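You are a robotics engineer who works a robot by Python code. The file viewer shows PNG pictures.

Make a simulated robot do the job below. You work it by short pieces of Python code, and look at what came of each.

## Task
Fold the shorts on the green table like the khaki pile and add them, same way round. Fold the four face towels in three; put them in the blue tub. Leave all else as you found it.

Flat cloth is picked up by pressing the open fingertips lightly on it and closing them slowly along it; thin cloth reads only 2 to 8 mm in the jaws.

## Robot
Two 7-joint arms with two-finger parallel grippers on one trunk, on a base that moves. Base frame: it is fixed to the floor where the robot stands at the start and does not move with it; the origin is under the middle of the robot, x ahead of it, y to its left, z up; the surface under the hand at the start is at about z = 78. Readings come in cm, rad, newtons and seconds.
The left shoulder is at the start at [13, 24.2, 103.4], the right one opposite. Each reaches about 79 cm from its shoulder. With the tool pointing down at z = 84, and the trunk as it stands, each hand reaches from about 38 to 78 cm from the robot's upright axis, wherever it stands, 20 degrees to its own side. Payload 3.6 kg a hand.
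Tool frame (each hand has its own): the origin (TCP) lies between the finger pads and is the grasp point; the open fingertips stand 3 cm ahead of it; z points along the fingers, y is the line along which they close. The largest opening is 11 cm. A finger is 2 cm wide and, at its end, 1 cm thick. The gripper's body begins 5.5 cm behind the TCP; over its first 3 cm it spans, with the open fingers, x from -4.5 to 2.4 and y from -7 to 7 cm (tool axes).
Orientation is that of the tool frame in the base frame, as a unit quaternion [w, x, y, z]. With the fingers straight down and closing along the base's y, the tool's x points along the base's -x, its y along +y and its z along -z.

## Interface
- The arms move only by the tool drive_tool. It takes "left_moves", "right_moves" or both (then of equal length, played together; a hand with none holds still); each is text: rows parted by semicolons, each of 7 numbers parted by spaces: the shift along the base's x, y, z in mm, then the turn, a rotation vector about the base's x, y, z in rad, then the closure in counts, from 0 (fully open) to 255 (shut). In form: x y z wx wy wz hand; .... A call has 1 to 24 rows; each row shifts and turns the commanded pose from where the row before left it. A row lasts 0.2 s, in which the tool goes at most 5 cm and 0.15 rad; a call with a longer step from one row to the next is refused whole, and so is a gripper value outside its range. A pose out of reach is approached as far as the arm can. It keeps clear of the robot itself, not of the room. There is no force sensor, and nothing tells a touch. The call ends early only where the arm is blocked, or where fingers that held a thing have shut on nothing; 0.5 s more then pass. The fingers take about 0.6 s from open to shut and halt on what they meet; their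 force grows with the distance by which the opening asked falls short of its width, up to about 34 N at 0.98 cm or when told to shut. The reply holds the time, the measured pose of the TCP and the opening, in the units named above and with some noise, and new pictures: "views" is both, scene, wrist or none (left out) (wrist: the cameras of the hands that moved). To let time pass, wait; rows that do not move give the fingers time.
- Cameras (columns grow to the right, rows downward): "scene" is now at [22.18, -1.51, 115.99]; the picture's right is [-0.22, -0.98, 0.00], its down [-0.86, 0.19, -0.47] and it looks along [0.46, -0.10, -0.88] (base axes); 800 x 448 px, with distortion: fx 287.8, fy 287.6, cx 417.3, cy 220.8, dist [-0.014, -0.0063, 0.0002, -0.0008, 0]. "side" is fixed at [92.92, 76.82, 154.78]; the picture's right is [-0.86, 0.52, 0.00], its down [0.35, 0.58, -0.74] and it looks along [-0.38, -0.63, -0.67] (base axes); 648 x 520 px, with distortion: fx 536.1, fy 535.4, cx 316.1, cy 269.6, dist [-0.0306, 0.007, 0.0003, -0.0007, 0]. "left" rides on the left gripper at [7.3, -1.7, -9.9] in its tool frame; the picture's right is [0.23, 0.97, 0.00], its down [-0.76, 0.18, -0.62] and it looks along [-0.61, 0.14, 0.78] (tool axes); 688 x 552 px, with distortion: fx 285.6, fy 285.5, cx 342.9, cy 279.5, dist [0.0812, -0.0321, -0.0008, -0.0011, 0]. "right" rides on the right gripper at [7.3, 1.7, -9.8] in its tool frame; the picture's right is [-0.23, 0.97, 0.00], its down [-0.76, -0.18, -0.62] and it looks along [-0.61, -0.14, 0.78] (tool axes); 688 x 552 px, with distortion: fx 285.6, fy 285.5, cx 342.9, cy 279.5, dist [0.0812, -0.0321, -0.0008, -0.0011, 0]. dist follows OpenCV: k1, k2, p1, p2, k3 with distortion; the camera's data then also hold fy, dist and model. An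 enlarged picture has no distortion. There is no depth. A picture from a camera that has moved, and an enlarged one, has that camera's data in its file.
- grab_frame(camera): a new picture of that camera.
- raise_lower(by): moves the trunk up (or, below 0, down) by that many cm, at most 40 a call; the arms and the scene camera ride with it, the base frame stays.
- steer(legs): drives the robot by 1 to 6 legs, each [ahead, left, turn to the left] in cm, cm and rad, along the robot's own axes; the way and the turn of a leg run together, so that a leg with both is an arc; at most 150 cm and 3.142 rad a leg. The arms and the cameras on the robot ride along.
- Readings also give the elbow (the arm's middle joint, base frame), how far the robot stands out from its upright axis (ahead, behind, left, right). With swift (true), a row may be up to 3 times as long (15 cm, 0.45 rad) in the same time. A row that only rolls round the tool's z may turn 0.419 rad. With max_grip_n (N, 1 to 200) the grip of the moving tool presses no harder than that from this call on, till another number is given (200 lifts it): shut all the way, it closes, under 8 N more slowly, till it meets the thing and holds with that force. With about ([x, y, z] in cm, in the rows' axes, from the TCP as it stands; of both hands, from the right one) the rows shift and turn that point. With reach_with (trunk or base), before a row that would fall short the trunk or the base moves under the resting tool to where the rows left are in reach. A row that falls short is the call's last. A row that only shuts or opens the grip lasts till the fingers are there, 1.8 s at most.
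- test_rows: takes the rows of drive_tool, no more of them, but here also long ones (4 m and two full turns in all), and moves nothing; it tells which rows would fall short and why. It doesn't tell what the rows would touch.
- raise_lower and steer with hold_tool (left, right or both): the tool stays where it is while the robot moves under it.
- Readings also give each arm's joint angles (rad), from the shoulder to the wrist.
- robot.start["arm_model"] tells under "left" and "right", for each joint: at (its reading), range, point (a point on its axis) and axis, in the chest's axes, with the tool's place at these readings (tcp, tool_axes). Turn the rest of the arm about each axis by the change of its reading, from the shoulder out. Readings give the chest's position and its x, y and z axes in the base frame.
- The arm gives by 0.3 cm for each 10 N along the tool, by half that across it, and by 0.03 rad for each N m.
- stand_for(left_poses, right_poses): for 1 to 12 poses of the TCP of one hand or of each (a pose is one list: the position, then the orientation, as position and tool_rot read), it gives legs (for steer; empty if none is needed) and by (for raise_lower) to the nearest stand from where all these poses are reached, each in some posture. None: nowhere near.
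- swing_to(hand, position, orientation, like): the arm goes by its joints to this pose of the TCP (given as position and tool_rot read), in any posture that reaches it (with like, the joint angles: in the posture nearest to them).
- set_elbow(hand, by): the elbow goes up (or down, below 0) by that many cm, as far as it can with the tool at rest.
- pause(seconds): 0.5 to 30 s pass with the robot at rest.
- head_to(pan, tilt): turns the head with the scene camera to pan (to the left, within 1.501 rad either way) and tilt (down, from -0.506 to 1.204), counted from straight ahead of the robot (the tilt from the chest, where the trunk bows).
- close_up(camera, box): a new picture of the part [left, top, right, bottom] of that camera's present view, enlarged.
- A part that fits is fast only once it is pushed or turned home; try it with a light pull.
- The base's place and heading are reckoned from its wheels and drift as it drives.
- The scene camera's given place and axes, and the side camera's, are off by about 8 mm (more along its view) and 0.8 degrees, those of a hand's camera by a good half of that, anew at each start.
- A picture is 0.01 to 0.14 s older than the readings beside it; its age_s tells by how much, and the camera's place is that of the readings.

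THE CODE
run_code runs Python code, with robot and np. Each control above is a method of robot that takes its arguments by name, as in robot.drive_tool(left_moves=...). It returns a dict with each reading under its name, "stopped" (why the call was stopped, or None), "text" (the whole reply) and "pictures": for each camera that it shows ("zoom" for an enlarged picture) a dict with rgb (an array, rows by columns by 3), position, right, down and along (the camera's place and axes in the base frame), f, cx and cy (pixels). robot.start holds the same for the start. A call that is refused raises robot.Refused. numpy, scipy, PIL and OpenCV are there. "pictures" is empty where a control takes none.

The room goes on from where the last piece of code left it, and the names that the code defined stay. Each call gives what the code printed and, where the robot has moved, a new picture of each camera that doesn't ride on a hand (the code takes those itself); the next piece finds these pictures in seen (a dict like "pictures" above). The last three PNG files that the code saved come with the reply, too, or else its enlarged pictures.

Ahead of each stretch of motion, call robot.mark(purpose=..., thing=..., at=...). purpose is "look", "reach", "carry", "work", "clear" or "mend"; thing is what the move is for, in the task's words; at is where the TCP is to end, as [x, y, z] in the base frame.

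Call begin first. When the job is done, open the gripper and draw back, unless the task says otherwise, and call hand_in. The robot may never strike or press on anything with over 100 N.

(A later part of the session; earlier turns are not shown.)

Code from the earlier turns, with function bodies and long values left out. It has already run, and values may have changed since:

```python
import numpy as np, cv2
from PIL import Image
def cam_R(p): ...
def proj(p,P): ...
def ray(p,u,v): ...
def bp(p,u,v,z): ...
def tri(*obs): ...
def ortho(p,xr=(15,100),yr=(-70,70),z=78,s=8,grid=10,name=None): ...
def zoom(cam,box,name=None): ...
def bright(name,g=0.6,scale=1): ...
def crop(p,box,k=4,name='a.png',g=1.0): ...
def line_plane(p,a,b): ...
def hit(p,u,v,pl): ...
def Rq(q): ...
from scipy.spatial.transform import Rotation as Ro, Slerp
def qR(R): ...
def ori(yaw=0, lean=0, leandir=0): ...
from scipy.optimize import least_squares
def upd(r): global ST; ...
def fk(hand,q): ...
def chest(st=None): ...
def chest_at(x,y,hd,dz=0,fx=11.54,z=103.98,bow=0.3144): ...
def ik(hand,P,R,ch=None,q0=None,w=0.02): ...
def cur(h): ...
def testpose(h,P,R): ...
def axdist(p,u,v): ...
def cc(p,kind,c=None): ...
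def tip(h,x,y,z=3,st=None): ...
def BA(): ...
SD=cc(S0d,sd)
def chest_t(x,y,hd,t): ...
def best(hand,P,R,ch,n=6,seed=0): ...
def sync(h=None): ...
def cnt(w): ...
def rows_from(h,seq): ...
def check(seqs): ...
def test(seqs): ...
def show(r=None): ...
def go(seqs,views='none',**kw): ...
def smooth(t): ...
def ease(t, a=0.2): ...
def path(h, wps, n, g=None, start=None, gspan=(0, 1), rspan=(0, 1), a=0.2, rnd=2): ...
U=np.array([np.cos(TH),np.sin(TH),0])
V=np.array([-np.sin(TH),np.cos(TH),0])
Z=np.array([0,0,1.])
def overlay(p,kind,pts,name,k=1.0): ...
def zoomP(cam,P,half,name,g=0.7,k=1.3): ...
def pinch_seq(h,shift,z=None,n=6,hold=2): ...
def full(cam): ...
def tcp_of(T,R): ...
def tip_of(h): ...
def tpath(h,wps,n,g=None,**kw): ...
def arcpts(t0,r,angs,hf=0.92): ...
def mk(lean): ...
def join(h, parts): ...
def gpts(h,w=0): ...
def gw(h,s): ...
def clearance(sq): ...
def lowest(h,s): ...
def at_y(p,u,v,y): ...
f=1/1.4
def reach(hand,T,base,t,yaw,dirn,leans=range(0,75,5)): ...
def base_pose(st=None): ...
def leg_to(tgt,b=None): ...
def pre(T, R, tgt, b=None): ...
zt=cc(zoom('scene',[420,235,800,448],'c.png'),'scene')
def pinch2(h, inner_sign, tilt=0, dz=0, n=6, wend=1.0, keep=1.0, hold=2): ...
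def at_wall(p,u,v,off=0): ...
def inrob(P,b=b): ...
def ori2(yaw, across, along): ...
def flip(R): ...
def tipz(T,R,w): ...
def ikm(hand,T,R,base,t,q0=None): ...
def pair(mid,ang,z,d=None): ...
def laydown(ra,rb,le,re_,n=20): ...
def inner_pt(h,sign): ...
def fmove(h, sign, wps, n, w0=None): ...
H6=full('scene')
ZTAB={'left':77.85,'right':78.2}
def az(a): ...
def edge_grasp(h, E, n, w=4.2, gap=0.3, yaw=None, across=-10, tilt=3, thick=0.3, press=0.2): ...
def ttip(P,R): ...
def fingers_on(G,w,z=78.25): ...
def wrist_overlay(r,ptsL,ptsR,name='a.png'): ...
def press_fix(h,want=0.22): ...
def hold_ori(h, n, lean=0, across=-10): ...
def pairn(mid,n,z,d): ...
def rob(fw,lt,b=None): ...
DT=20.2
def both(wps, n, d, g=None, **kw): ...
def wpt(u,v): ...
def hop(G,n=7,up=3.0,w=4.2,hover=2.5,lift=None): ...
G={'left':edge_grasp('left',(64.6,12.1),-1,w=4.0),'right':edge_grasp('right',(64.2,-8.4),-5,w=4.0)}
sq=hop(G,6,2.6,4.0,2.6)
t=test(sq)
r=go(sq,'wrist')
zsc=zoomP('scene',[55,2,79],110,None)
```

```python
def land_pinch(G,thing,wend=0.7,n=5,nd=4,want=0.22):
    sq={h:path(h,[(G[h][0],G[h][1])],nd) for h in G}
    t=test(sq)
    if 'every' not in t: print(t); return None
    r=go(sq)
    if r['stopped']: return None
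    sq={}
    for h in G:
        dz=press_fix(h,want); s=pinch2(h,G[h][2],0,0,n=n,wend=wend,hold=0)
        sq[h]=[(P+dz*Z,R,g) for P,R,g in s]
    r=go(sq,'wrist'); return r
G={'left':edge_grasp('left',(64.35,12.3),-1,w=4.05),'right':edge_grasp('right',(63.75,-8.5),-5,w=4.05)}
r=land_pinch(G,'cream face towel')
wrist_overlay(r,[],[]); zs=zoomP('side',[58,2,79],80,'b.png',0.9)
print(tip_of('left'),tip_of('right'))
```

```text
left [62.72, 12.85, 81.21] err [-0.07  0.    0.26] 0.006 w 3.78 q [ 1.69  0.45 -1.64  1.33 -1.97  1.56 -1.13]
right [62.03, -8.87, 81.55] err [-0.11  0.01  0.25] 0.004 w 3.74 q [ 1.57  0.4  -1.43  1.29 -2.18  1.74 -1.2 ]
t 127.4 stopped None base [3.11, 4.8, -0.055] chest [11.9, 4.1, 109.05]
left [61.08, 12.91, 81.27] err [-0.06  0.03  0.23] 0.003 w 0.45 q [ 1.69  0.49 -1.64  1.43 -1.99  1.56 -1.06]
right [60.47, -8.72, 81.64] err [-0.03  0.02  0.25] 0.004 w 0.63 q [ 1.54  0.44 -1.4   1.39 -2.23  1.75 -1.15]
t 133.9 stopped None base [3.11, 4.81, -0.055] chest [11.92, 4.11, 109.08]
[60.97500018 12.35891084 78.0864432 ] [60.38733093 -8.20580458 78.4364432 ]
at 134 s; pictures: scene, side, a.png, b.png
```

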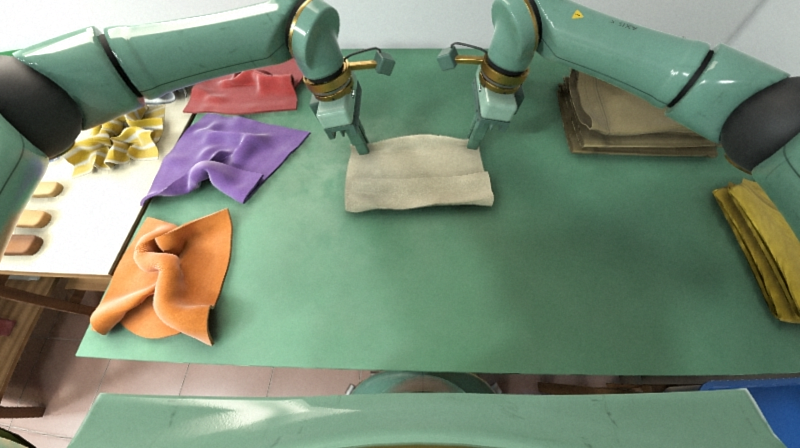

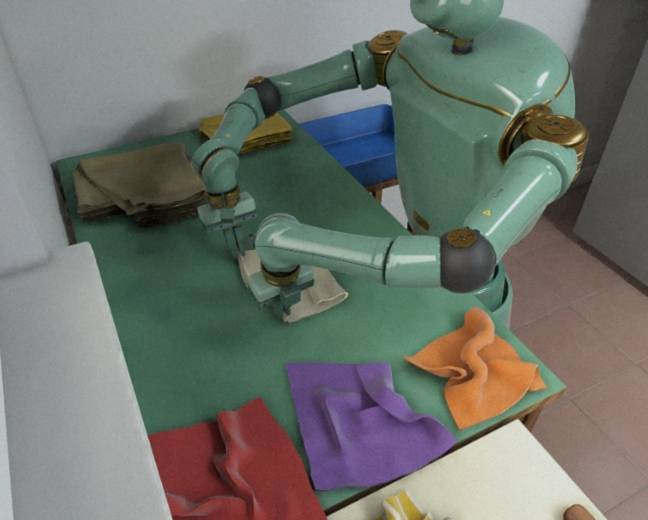

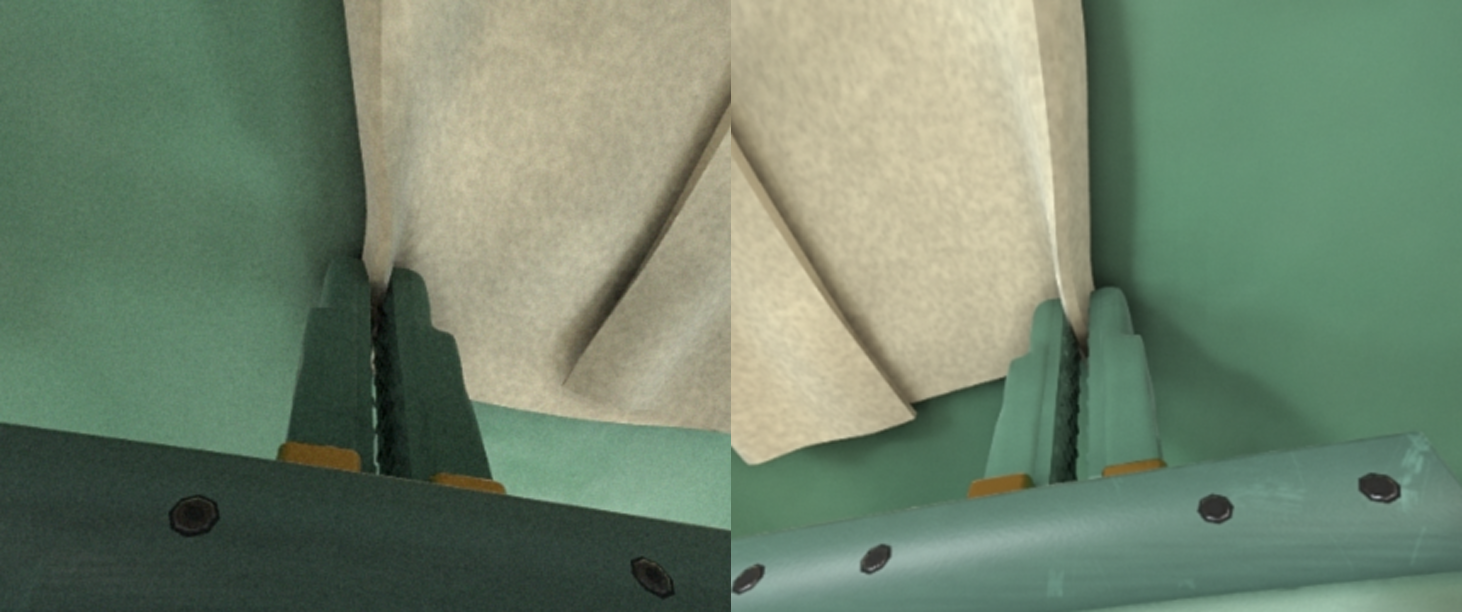

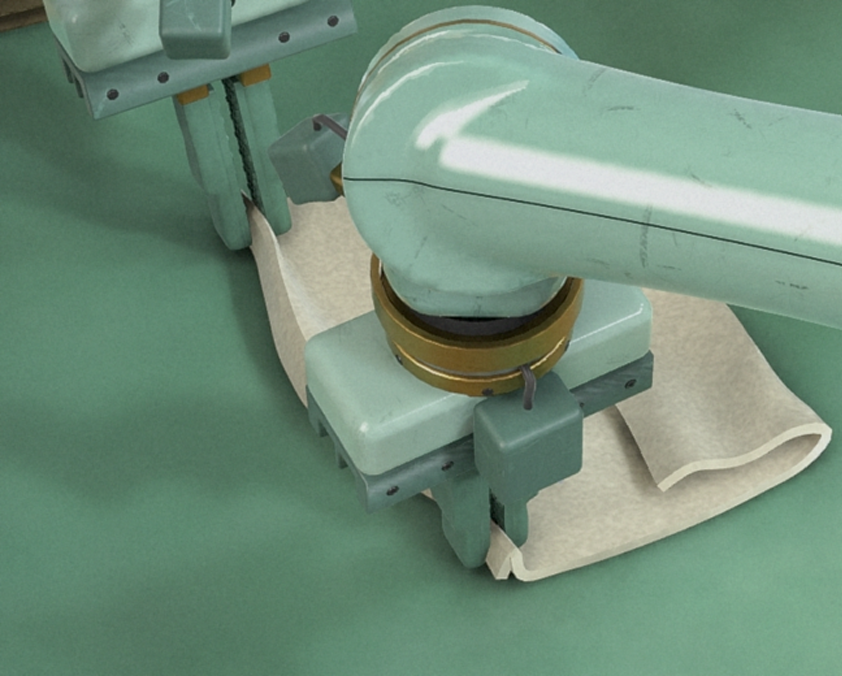

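```python
def fold_seq(n_out,D,n=9,zend=80.3,lean=45,hf=1.0):
    # move both held points by D against the outward azimuth n_out, over an arc
    out={}
    for h in ('left','right'):
        t0=tip_of(h); t0[2]=ZTAB[h]+0.35; e=-az(n_out); Dh=D[h] if isinstance(D,dict) else D; dz=ZTAB[h]-77.85; rr=Dh/2
        wps=[(t0+e*0.12*rr+Z*0.55*rr*hf,None),(t0+e*0.7*rr+Z*1.0*rr*hf,None),(t0+e*1.45*rr+Z*0.95*rr*hf,None),(np.r_[(t0+e*Dh)[:2],zend+dz],hold_ori(h,n_out,lean))]
        out[h]=tpath(h,wps,n,a=0.15)
    return out
sq=fold_seq(-1.5,{'left':9.9,'right':9.7})
t=test(sq); print(t,min(clearance(sq)),lowest('left',sq['left'][-1]))
if 'every' in t:
    robot.mark(purpose="work", thing="cream face towel", at=list(sq['left'][-1][0]))
    r=go(sq)
    zs=zoomP('side',[53,2,79],70,'a.png',0.9)
    sq={'left':fmove('left',1,[(inner_pt('left',1),None,4.5)],[4]),'right':fmove('right',-1,[(inner_pt('right',-1),None,4.5)],[4])}
    robot.mark(purpose="clear", thing="cream face towel", at=list(sq['left'][-1][0]))
    r=go(sq,'wrist')
    wrist_overlay(r,[],[],'c.png')
    zs=zoomP('side',[53,2,79],70,'b.png',0.9)
```

```text
left hand would fall short: row 8, 9 (row 8: joint 5 at its end (1 is at the shoulder); short by 1.6 cm and 0.07 rad; another posture of the arm reaches the last pose; with reach_with the robot looks for a place from which the rows are in reach)
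right hand would fall short: row 8, 9 (row 8: joint 5 at its end (1 is at the shoulder); short by 1.5 cm and 0.07 rad; another posture of the arm reaches the last pose; with reach_with the robot looks for a place from which the rows are in reach) 5.0 79.47010541484447
at 134 s; pictures: scene, side
```

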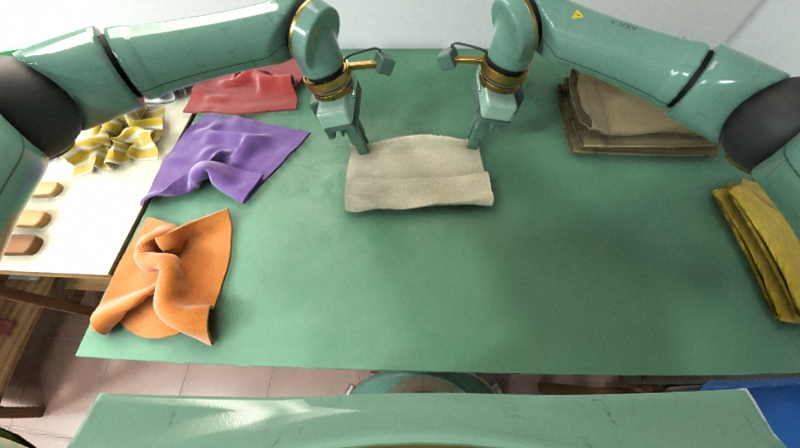

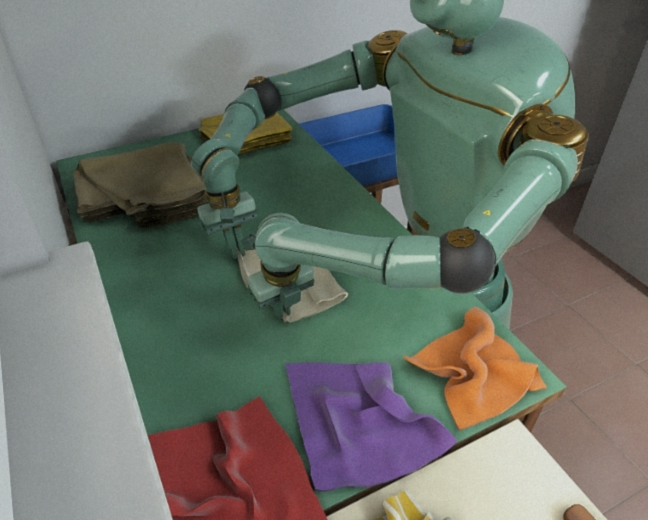

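```python
for lean in (38,35,32,28):
    sq=fold_seq(-1.5,{'left':9.9,'right':9.7},lean=lean,zend=80.2); t=test(sq); print(lean,t[:80])
    if 'every' in t: break
if 'every' in t:
    robot.mark(purpose="work", thing="cream face towel", at=list(sq['left'][-1][0]))
    r=go(sq)
    zs=zoomP('side',[53,2,79],70,'a.png',0.9)
    sq={'left':fmove('left',1,[(inner_pt('left',1),None,4.5)],[4]),'right':fmove('right',-1,[(inner_pt('right',-1),None,4.5)],[4])}
    robot.mark(purpose="clear", thing="cream face towel", at=list(sq['left'][-1][0]))
    r=go(sq,'wrist')
    wrist_overlay(r,[],[],'c.png')
    zs=zoomP('side',[53,2,79],70,'b.png',0.9)
```

```text
38 left hand would fall short: row 9 (row 9: joint 5 at its end (1 is at the should
35 every row is in reach
left [49.59, 13.23, 82.84] err [0.19 0.05 0.22] 0.025 w 0.42 q [ 2.18  0.47 -2.38  2.35 -2.86  1.2   0.34]
right [49.0, -8.3, 83.06] err [0.02 0.13 0.09] 0.011 w 0.38 q [ 2.08  0.54 -2.26  2.33 -2.86  1.25  0.15]
t 136.4 stopped None base [3.11, 4.81, -0.055] chest [11.98, 4.12, 109.13]
left [51.29, 13.23, 84.05] err [0.22 0.09 0.26] 0.025 w 4.51 q [ 2.18  0.52 -2.31  2.31 -2.78  1.19  0.22]
right [50.77, -8.48, 84.3] err [ 0.1  -0.01  0.15] 0.014 w 4.51 q [ 2.11  0.56 -2.23  2.29 -2.77  1.2   0.1 ]
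t 137.6 stopped None base [3.11, 4.81, -0.055] chest [12.02, 4.12, 109.08]
at 138 s; pictures: scene, side, a.png, c.png, b.png
```

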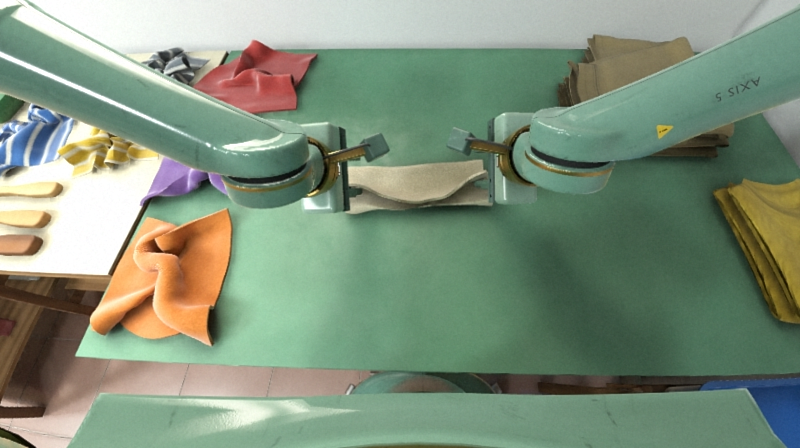

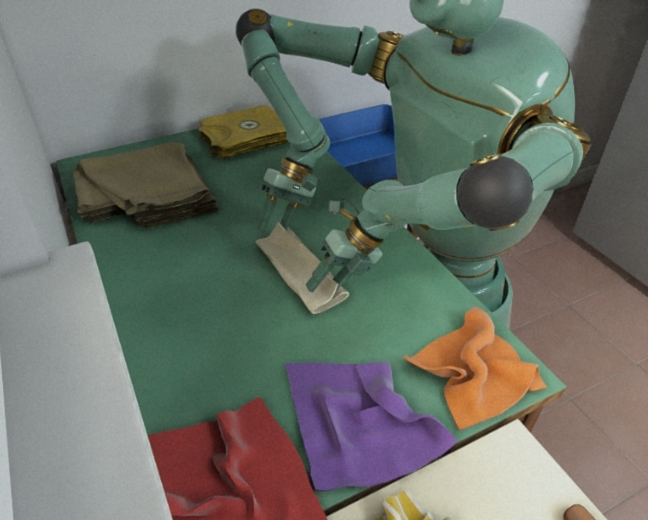

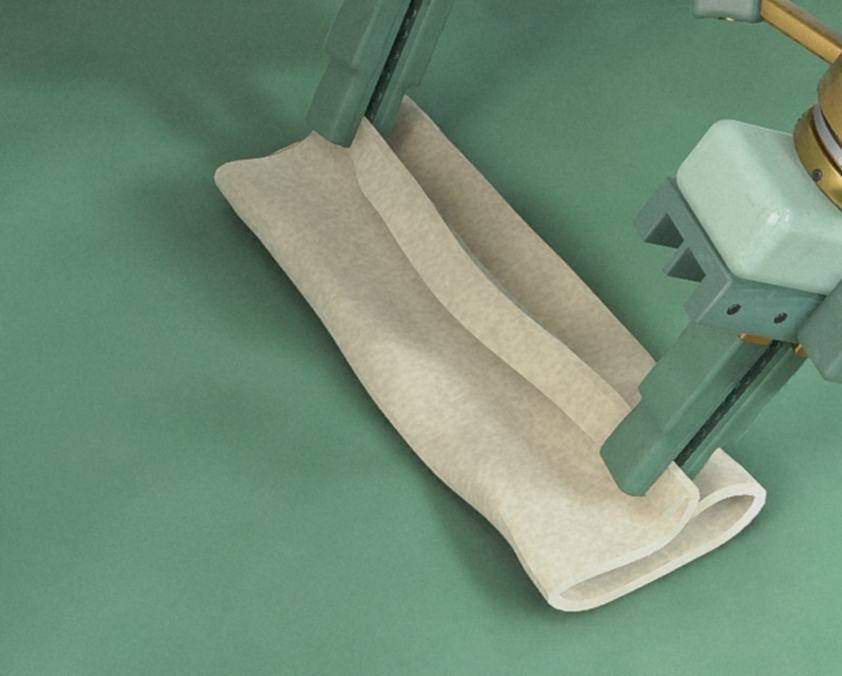

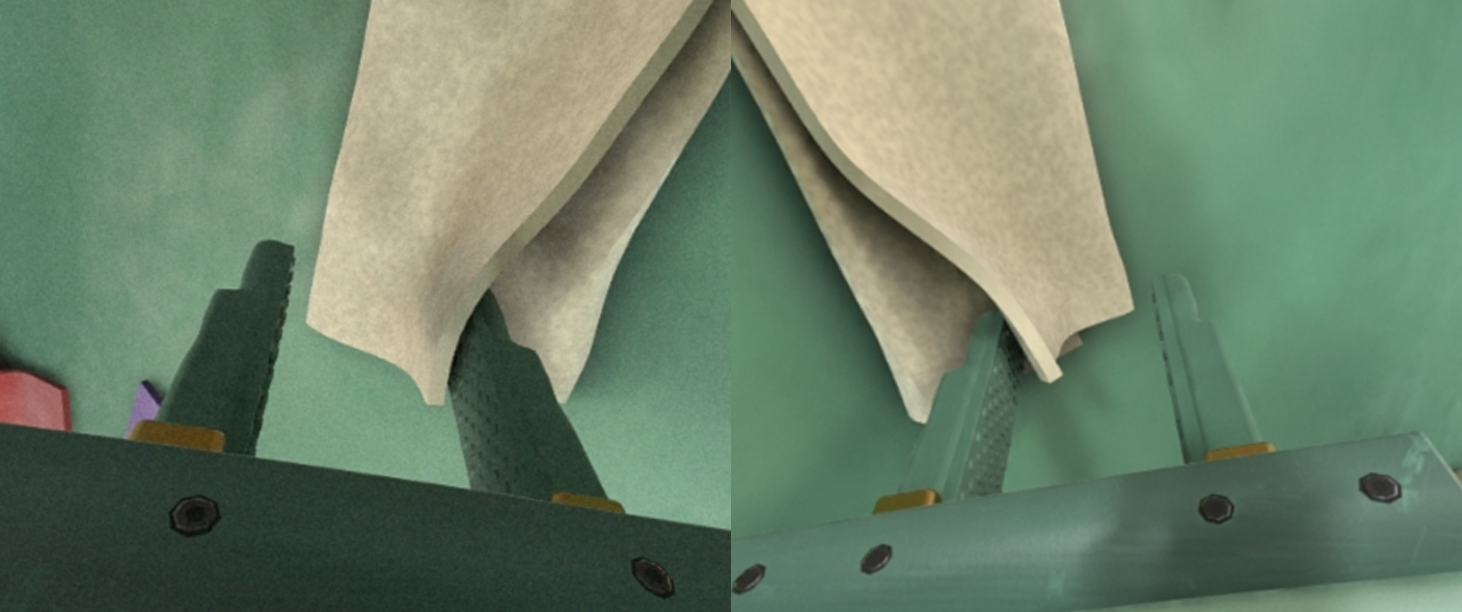

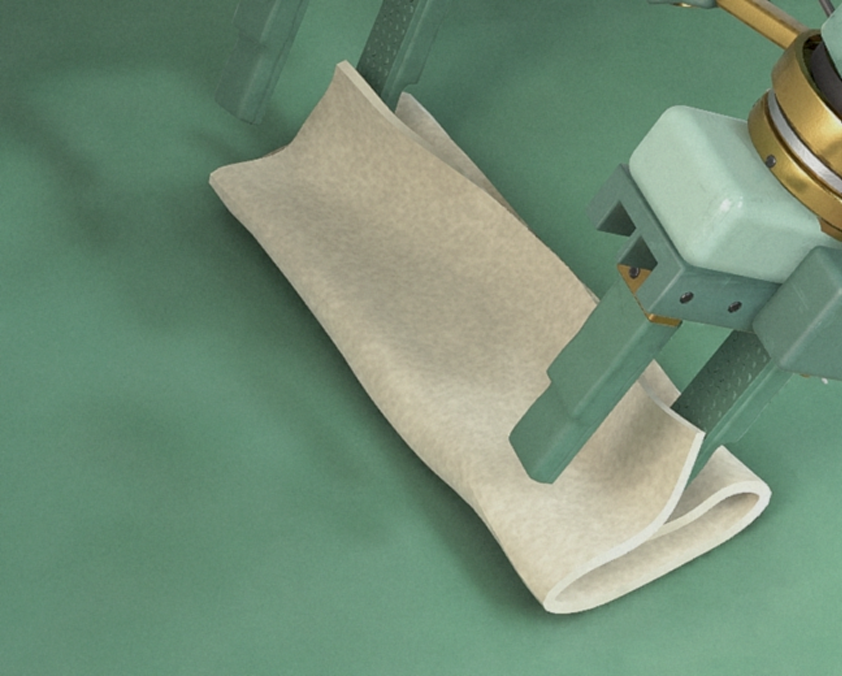

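```python
def end_grasp(h,E,n,w=4.9,thick=1.0):
    yaw=n-90 if h=='left' else n+90
    return edge_grasp(h,E,n,w=w,gap=0.4,yaw=yaw,across=0,tilt=9,thick=thick,press=0.15)
G={'left':end_grasp('left',(51.7,14.6),88.5),'right':end_grasp('right',(51.2,-10.2),-91.5)}
def withdraw_to(G,n_out,w=4.9,n=13,hover=3.5):
    sq={}
    for h in G:
        t0=tip_of(h); t1=ttip(G[h][0],G[h][1]); e=-az(n_out)
        sq[h]=join(h,[lambda h:tpath(h,[(t0+e*3.6+Z*1.6,hold_ori(h,n_out,22))],4,a=0),
                      lambda h:tpath(h,[(t0+e*4.2+Z*4.5,None),(t1+Z*5.5,None),(t1+Z*hover,G[h][1])],n,cnt(w),a=0.1)])
    return sq
sq=withdraw_to(G,-1.5); t=test(sq); print(t,clearance(sq))
if 'every' in t and min(clearance(sq))>1.5:
    robot.mark(purpose="reach", thing="cream face towel", at=list(G['left'][0]))
    r=go(sq,'wrist'); wrist_overlay(r,fingers_on(G['left'],4.9,78.9),fingers_on(G['right'],4.9,78.9))
    zsc=zoomP('scene',[53,2,79],110,None); ortho(zsc,z=79.3,xr=(40,66),yr=(-16,20),s=24,grid=2,name='c.png'); zs=zoomP('side',[52,2,79],70,'b.png',0.9)
```

```text
every row is in reach [5.1, 5.1, 5.1, 5.1, 4.9, 4.9, 5.2, 5.6, 6.3, 7.1, 8.2, 9.4, 10.7, 11.1, 10.9, 10.8, 10.9]
left [51.81, 13.05, 85.01] err [0.15 0.06 0.23] 0.019 w 4.79 q [ 2.26  0.46 -2.28  1.93 -1.54  1.   -2.16]
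right [51.27, -8.57, 85.26] err [0.03 0.02 0.13] 0.012 w 4.79 q [ 2.24  0.45 -2.25  1.89 -1.52  1.03 -2.25]
t 141.6 stopped None base [3.11, 4.81, -0.055] chest [12.04, 4.12, 108.98]
at 142 s; pictures: scene, side, a.png, c.png, b.png
```

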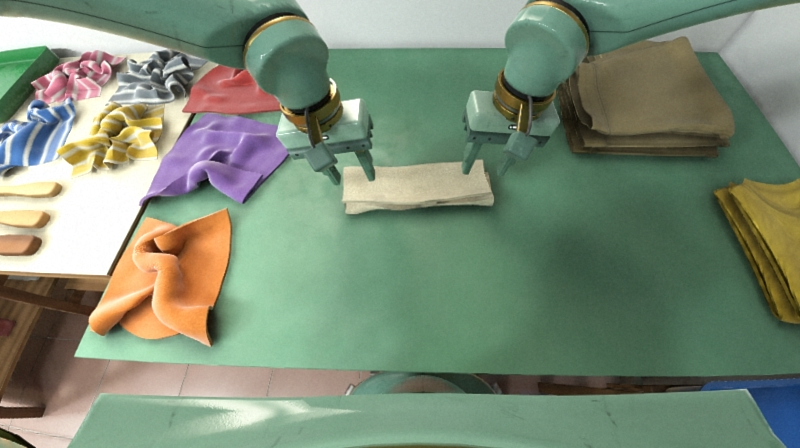

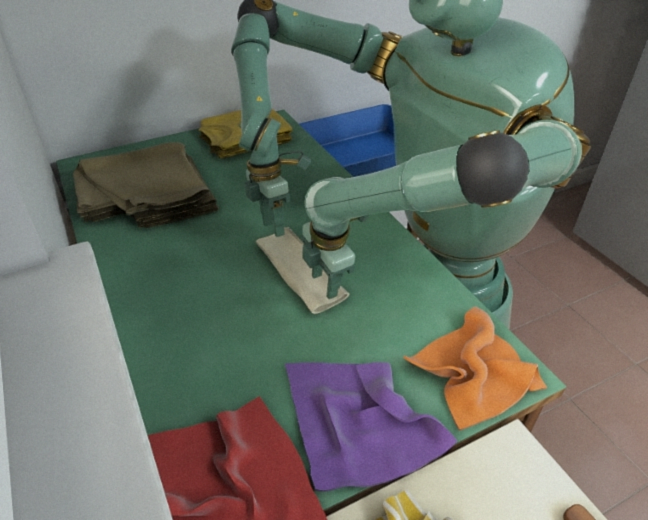

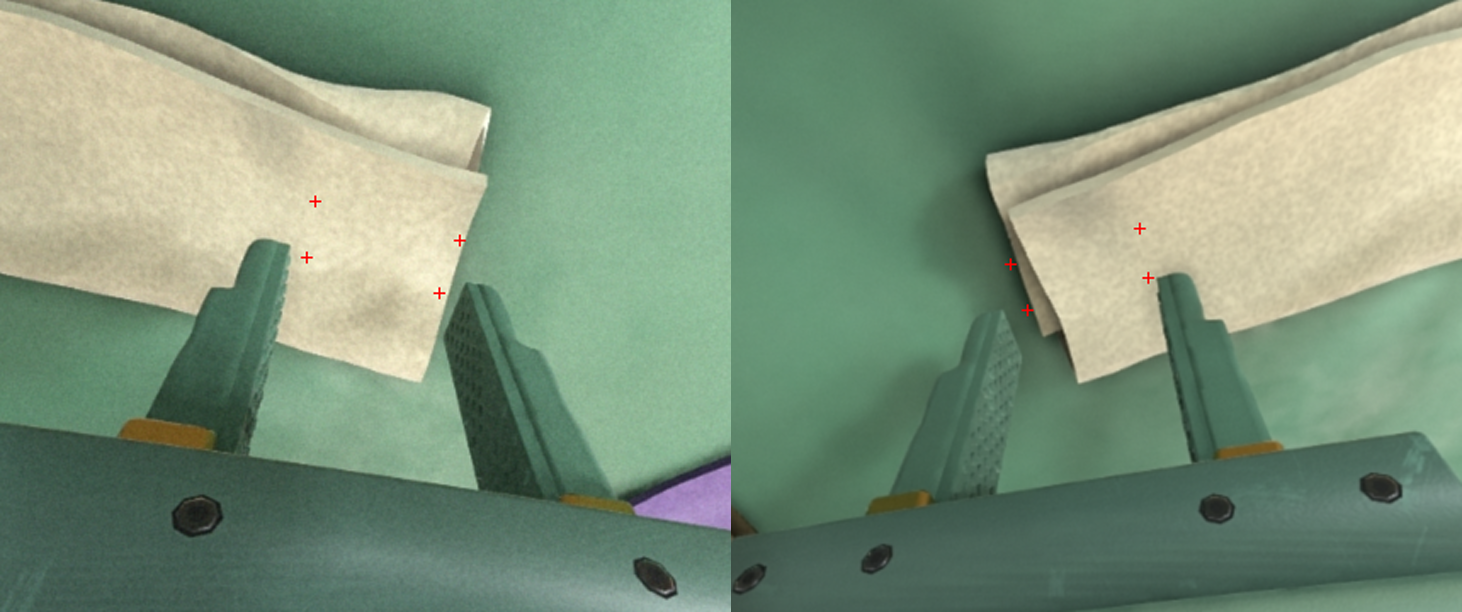

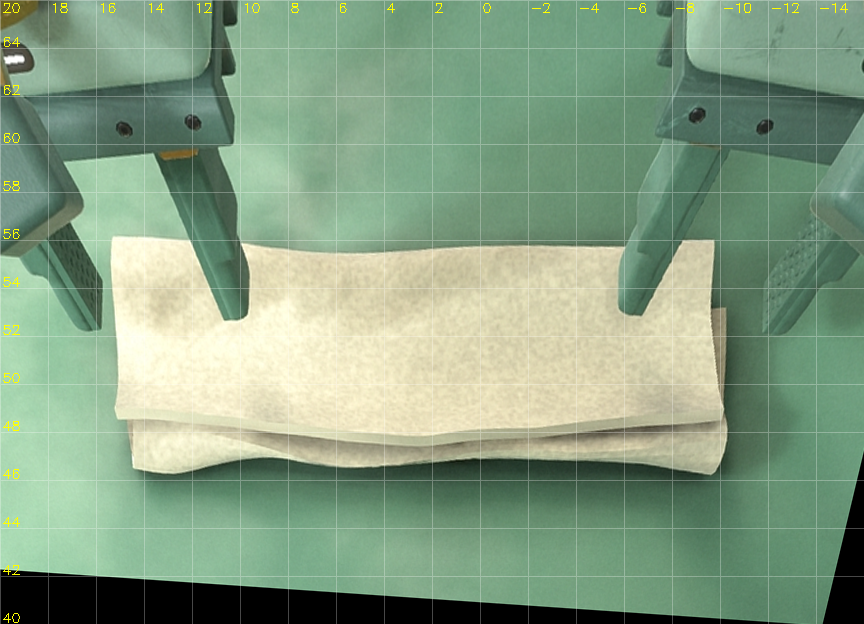

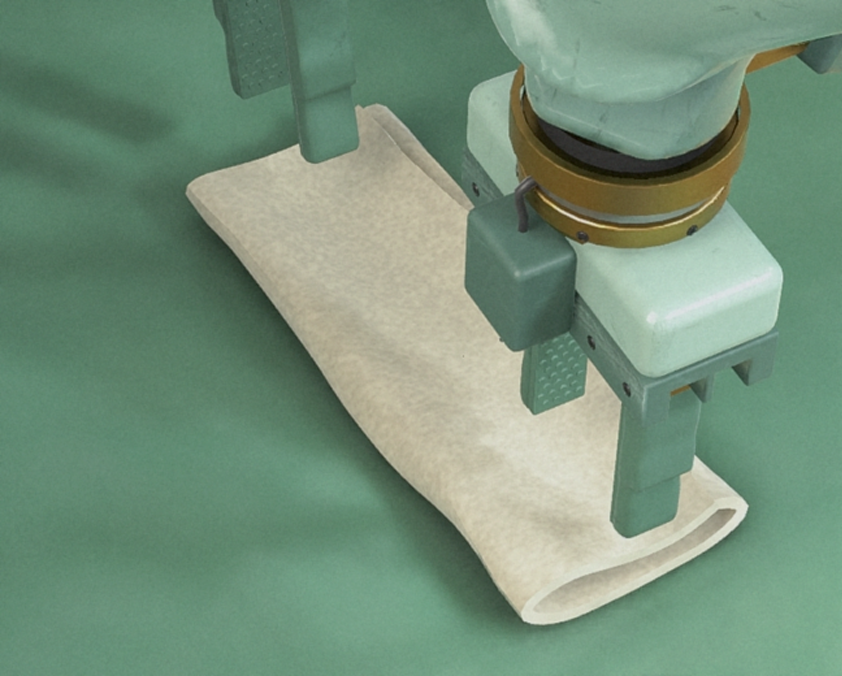

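```python
sync()
G={'left':end_grasp('left',(51.5,15.2),88.5,w=4.8),'right':end_grasp('right',(51.2,-10.0),-91.5,w=4.8)}
r=land_pinch(G,'',wend=1.5,n=5)
wrist_overlay(r,[],[]); zs=zoomP('side',[52,2,79],70,'b.png',0.9); zsc=zoomP('scene',[52,2,79],110,'c.png',0.9)
print(tip_of('left'),tip_of('right'))
```

```text
left [51.52, 13.54, 81.65] err [ 0.06 -0.1   0.36] 0.005 w 4.79 q [ 2.15  0.5  -2.26  1.93 -1.67  0.98 -2.1 ]
right [51.22, -8.43, 81.77] err [-0.02  0.01  0.13] 0.006 w 4.83 q [ 2.15  0.45 -2.25  1.88 -1.61  0.97 -2.19]
t 143.0 stopped None base [3.11, 4.81, -0.055] chest [11.95, 4.09, 109.03]
left [51.4, 11.88, 81.96] err [-0.02 -0.08  0.29] 0.007 w 0.91 q [ 2.14  0.46 -2.23  1.92 -1.67  0.98 -2.07]
right [51.25, -6.65, 82.0] err [-0.03  0.11  0.21] 0.012 w 0.77 q [ 2.14  0.41 -2.23  1.86 -1.61  0.97 -2.15]
t 145.4 stopped None base [3.11, 4.81, -0.055] chest [11.95, 4.1, 109.02]
[51.40291969 11.49265269 78.70287357] [51.29708031 -6.29265269 78.82287357]
at 145 s; pictures: scene, side, a.png, b.png, c.png
```

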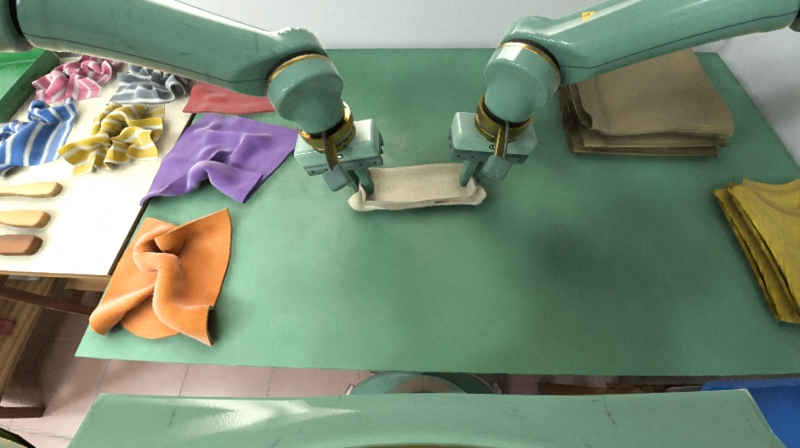

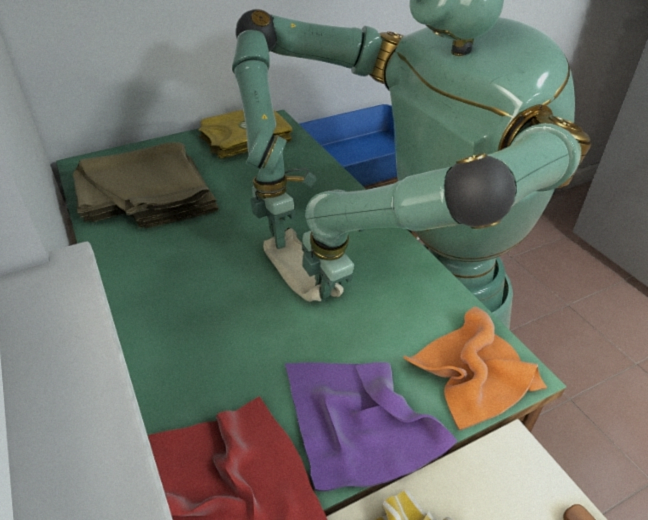

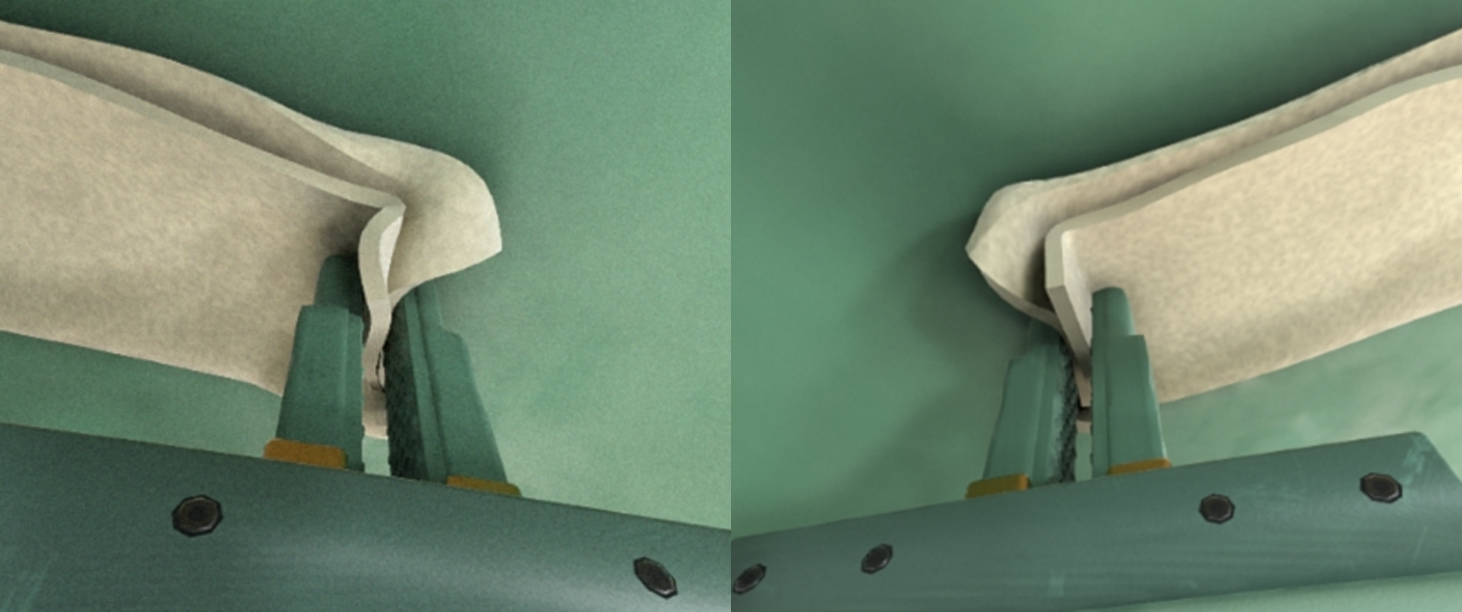

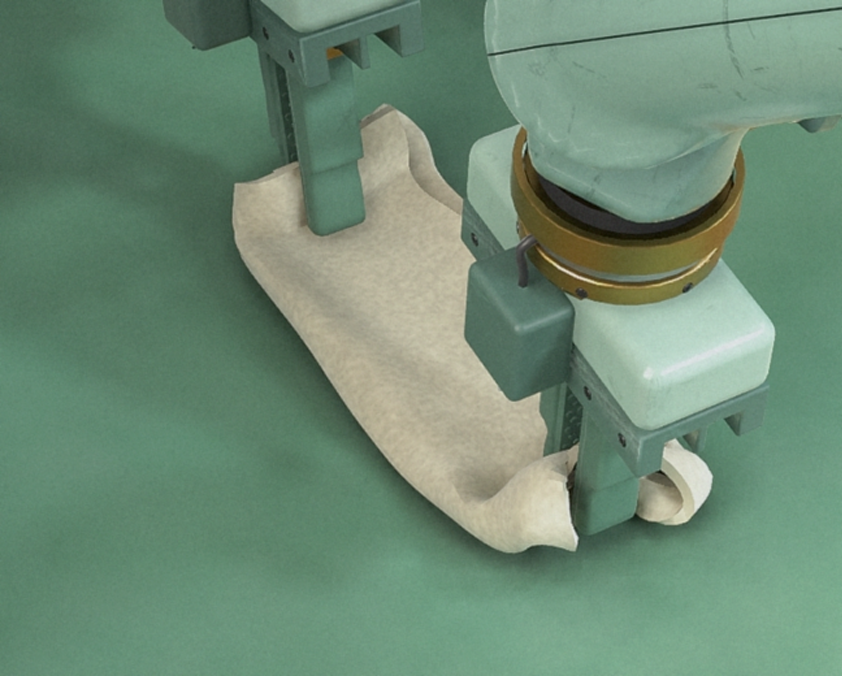

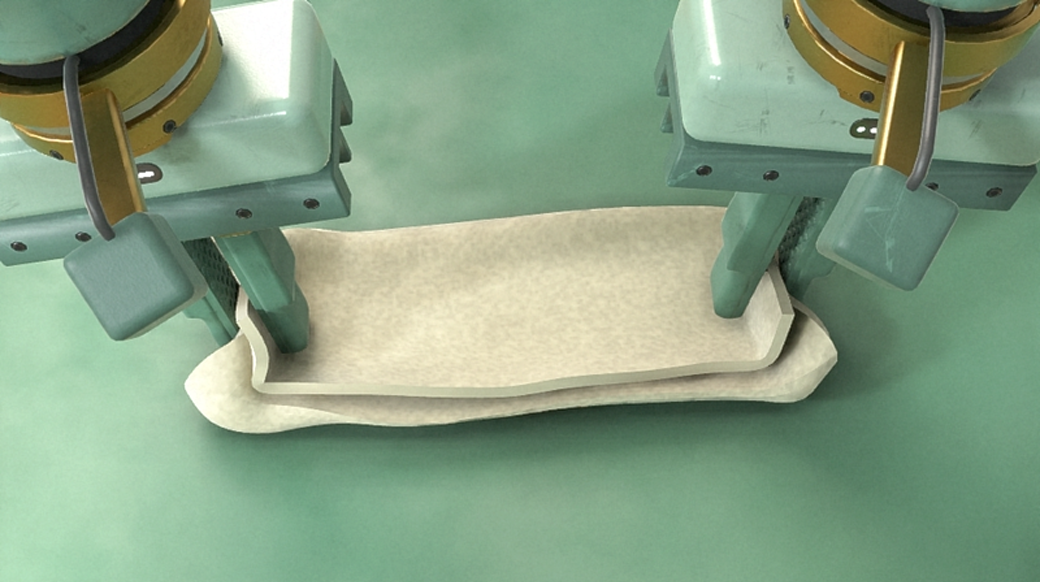

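```python
def lift_strip(dz=8,fw=0,n=5):
    b=base_pose(); return {h:tpath(h,[(tip_of(h)+dz*Z+az(b[2])*fw,None)],n) for h in ('left','right')}
sq=lift_strip(8.5,2); t=test(sq); print(t)
robot.mark(purpose="carry", thing="cream face towel", at=[5,-46,90])
r=go(sq)
if not r['stopped'] and min(r['left_width'],r['right_width'])>0.4:
    b=base_pose(); BT=np.array([b[0]-0.7,b[1]-1.5,-94.0])
    r=upd(robot.steer(legs=[leg_to(BT)])); sync(); show(); print(base_pose(),r['stands out'])
    pl=full('left'); pr=full('right'); H7=full('scene')
    Image.fromarray(np.hstack([pl['rgb'],pr['rgb']])).save('a.png')
    Image.fromarray(cv2.resize(H7['rgb'][100:400,200:680],None,fx=2.5,fy=2.5,interpolation=cv2.INTER_CUBIC)).save('b.png')
```

```text
every row is in reach
left [53.44, 11.77, 90.13] err [ 0.03 -0.08 -0.04] 0.007 w 0.8 q [ 2.28  0.49 -2.14  1.87 -1.52  1.18 -2.26]
right [53.19, -6.75, 90.3] err [-0.09  0.12  0.01] 0.011 w 0.73 q [ 2.28  0.44 -2.14  1.81 -1.47  1.17 -2.34]
t 146.8 stopped None base [3.11, 4.81, -0.055] chest [12.03, 4.1, 108.98]
left [7.99, -47.48, 90.16] err [0. 0. 0.] 0.0 w 0.8 q [ 2.28  0.49 -2.14  1.87 -1.51  1.18 -2.26]
right [-10.58, -46.76, 90.3] err [0. 0. 0.] 0.0 w 0.7 q [ 2.28  0.44 -2.14  1.81 -1.47  1.17 -2.35]
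t 151.1 stopped None base [2.69, 3.07, -1.662] chest [1.59, -5.87, 109.0]
[  2.66363505   3.3994822  -94.88734938] [57.0, 32.0, 44.0, 43.0]
at 152 s; pictures: scene, side, a.png, b.png
```

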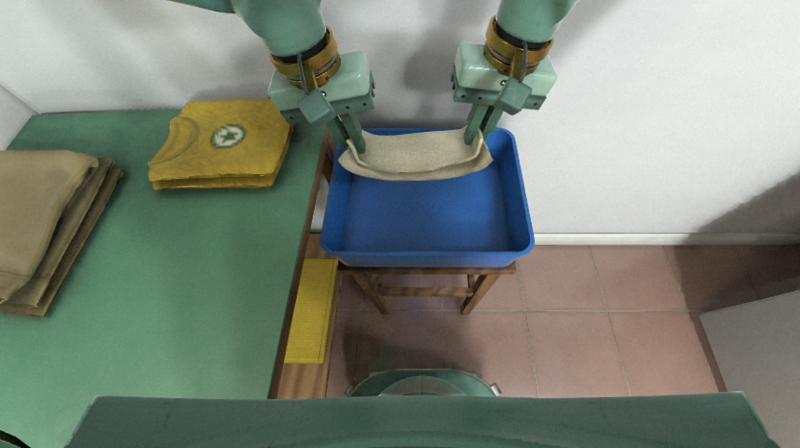

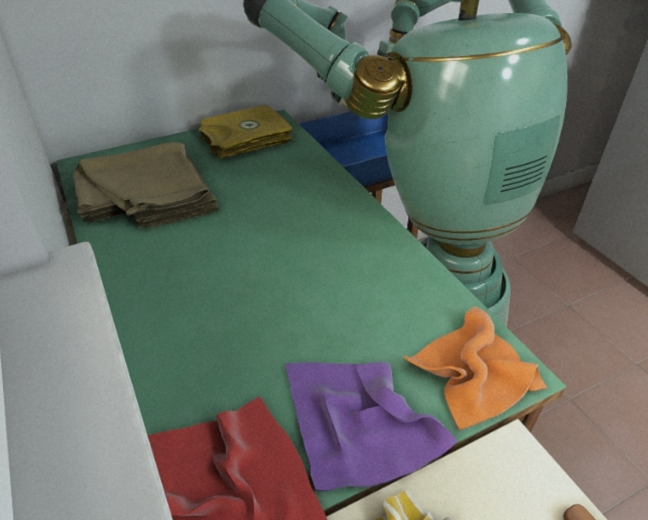

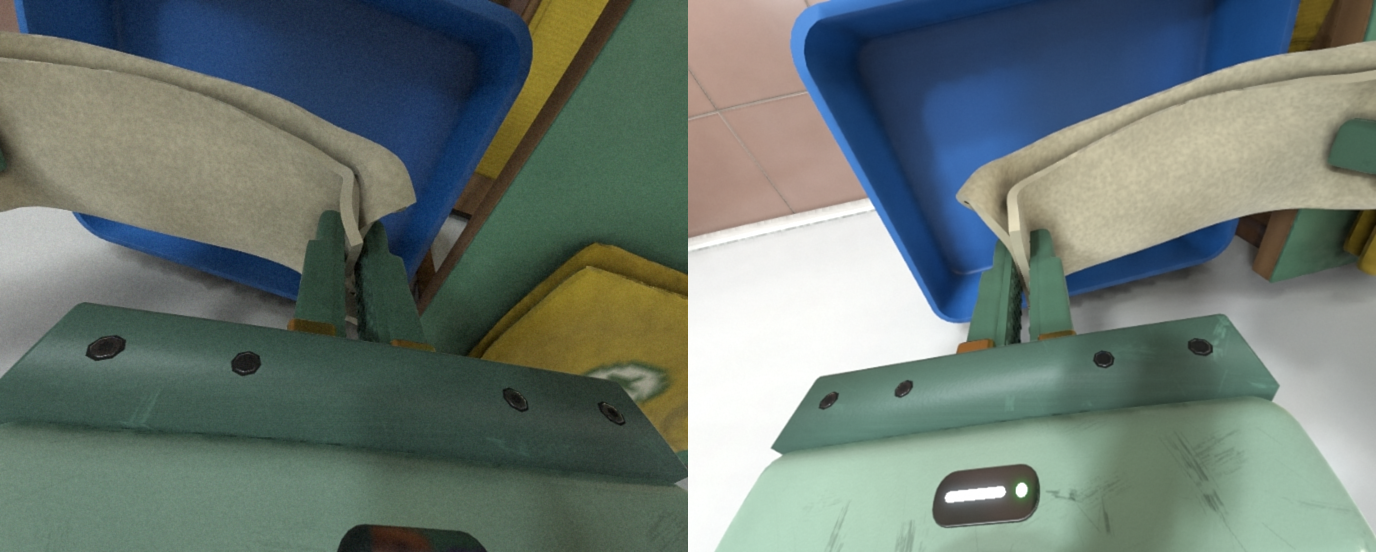

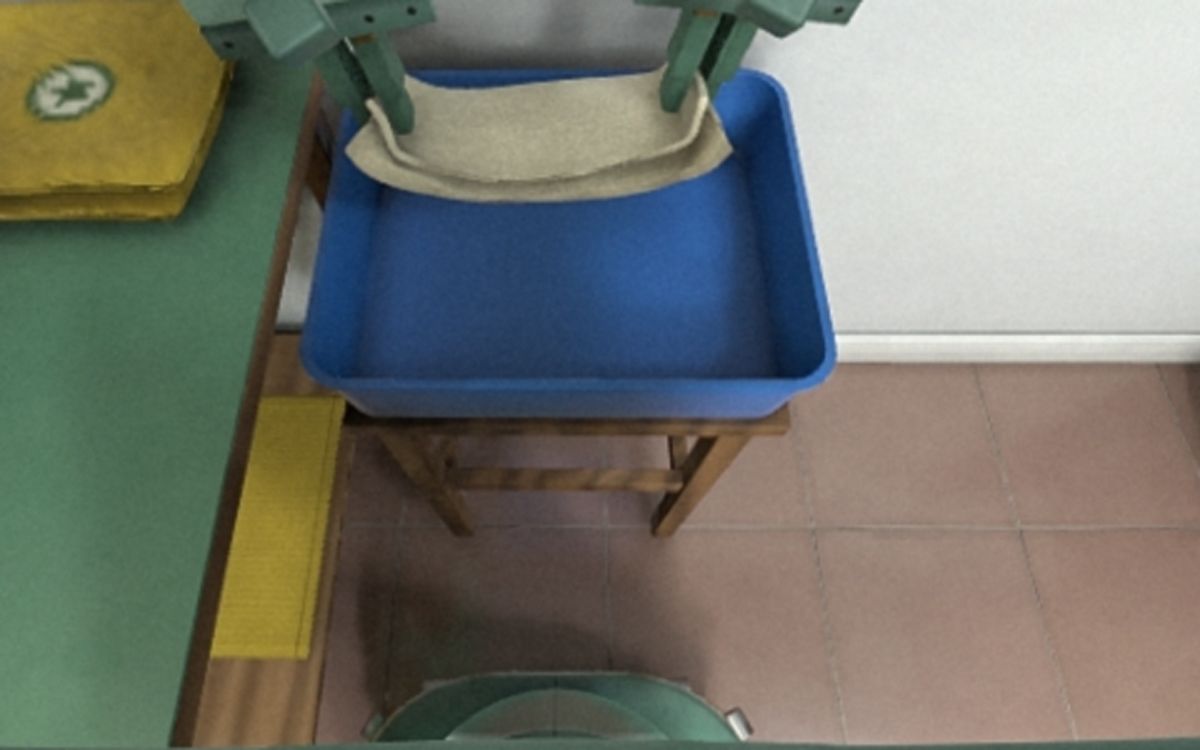

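```python
zy=cc(zoom('scene',[230,225,420,405],'a.png'),'scene'); bright('a.png',0.7,1.4)
def sc7(x,y): return (200+x/2.5,100+y/2.5)
EDG=[ # (camera, u, v, side)
 (H7,*sc7(400,391),'n'),(H7,*sc7(760,393),'n'),(H7,*sc7(305,335),'l'),(H7,*sc7(326,205),'l'),(H7,*sc7(830,325),'r'),(H7,*sc7(794,125),'r'),(H7,*sc7(450,69),'f'),(H7,*sc7(640,69),'f'),
 (pl,520,95,'l'),(pl,475,175,'l'),(pl,430,250,'l'),(pl,120,243,'f'),(pl,280,293,'f'),
 (pr,803-688,85,'r'),(pr,865-688,190,'r'),(pr,925-688,298,'r'),(pr,1090-688,291,'f'),(pr,1200-688,264,'f'),
 (SD,320,119.5,'f'),(SD,370,107.5,'f'),(zt,520*f,192*f,'l'),(zt,700*f,117*f,'l'),(zt,1000*f,278*f,'f'),(zt,470*f,368*f,'n')]
def fit(x):
    z,th,xl,xr,yn,yf=x; Rz=Ro.from_euler('z',-th,degrees=True); res=[]
    for p,u,v,s in EDG:
        P=Rz.apply(bp(p,u,v,z)); res.append({'n':P[1]-yn,'f':P[1]-yf,'l':P[0]-xl,'r':P[0]-xr}[s])
    return np.array(res)
s=least_squares(fit,[72,-4,20,-20,-35,-65],loss='soft_l1',f_scale=0.4); print(np.round(s.x,2),np.round(s.fun,1))
TZ,TTH=s.x[:2]; TUBC=Ro.from_euler('z',TTH,degrees=True).apply([(s.x[2]+s.x[3])/2,(s.x[4]+s.x[5])/2,0]); print('centre',TUBC,'size',s.x[2]-s.x[3],s.x[4]-s.x[5])
print('stool corner',tri((H7,*sc7(789,418)),(SD,432,168)))
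print('floor far right corner',tri((pr,955-688,272),(H6,738,391)) )
for zz in (20,30,40,50): print(zz,bp(H7,*sc7(340,500),zz),bp(H7,*sc7(318,740),zz),'yellow',bp(H7,*sc7(345,398),zz),bp(H7,*sc7(308,657),zz))
ortho(H7,z=62.3,xr=(-30,25),yr=(-75,-25),s=14,grid=5,name='b.png');
```

```text
[ 71.05  -5.17  21.19 -19.21 -34.97 -67.07] [-0.1  0.2 -0.1 -0.1  0.3 -0.1  0.   0.4 -0.2 -0.1 -0.3 -0.2 -0.2 -0.
  0.  -0.2  0.2  0.1 -0.  -0.5  0.7  0.6  0.2 -0.1]
centre [ -3.60966508 -50.90099054   0.        ] size 40.401615906594124 32.101964194315144
stool corner (array([-20.72466566, -34.38596206,  61.61190026]), [np.float64(0.2962288307248581), np.float64(0.29622883072484835)])
floor far right corner (array([-23.57537897, -64.25876974,  59.78229802]), [np.float64(0.5196479821475983), np.float64(0.5196479821476022)])
20 [ 28.53344715 -40.88659347  20.        ] [ 30.13308896 -12.15200794  20.        ] yellow [ 28.38226411 -55.87791735  20.        ] [ 31.85213324 -21.43294213  20.        ]
30 [ 25.72906592 -38.48269719  30.        ] [ 27.16956868 -12.6067482   30.        ] yellow [ 25.5929232  -51.98262158  30.        ] [ 28.71759526 -20.96437631  30.        ]
40 [ 22.92468468 -36.07880091  40.        ] [ 24.2060484  -13.06148846  40.        ] yellow [ 22.80358229 -48.08732582  40.        ] [ 25.58305727 -20.49581049  40.        ]
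50 [ 20.12030345 -33.67490463  50.        ] [ 21.24252812 -13.51622873  50.        ] yellow [ 20.01424137 -44.19203005  50.        ] [ 22.44851929 -20.02724467  50.        ]
at 152 s; pictures: a.png, b.png
```

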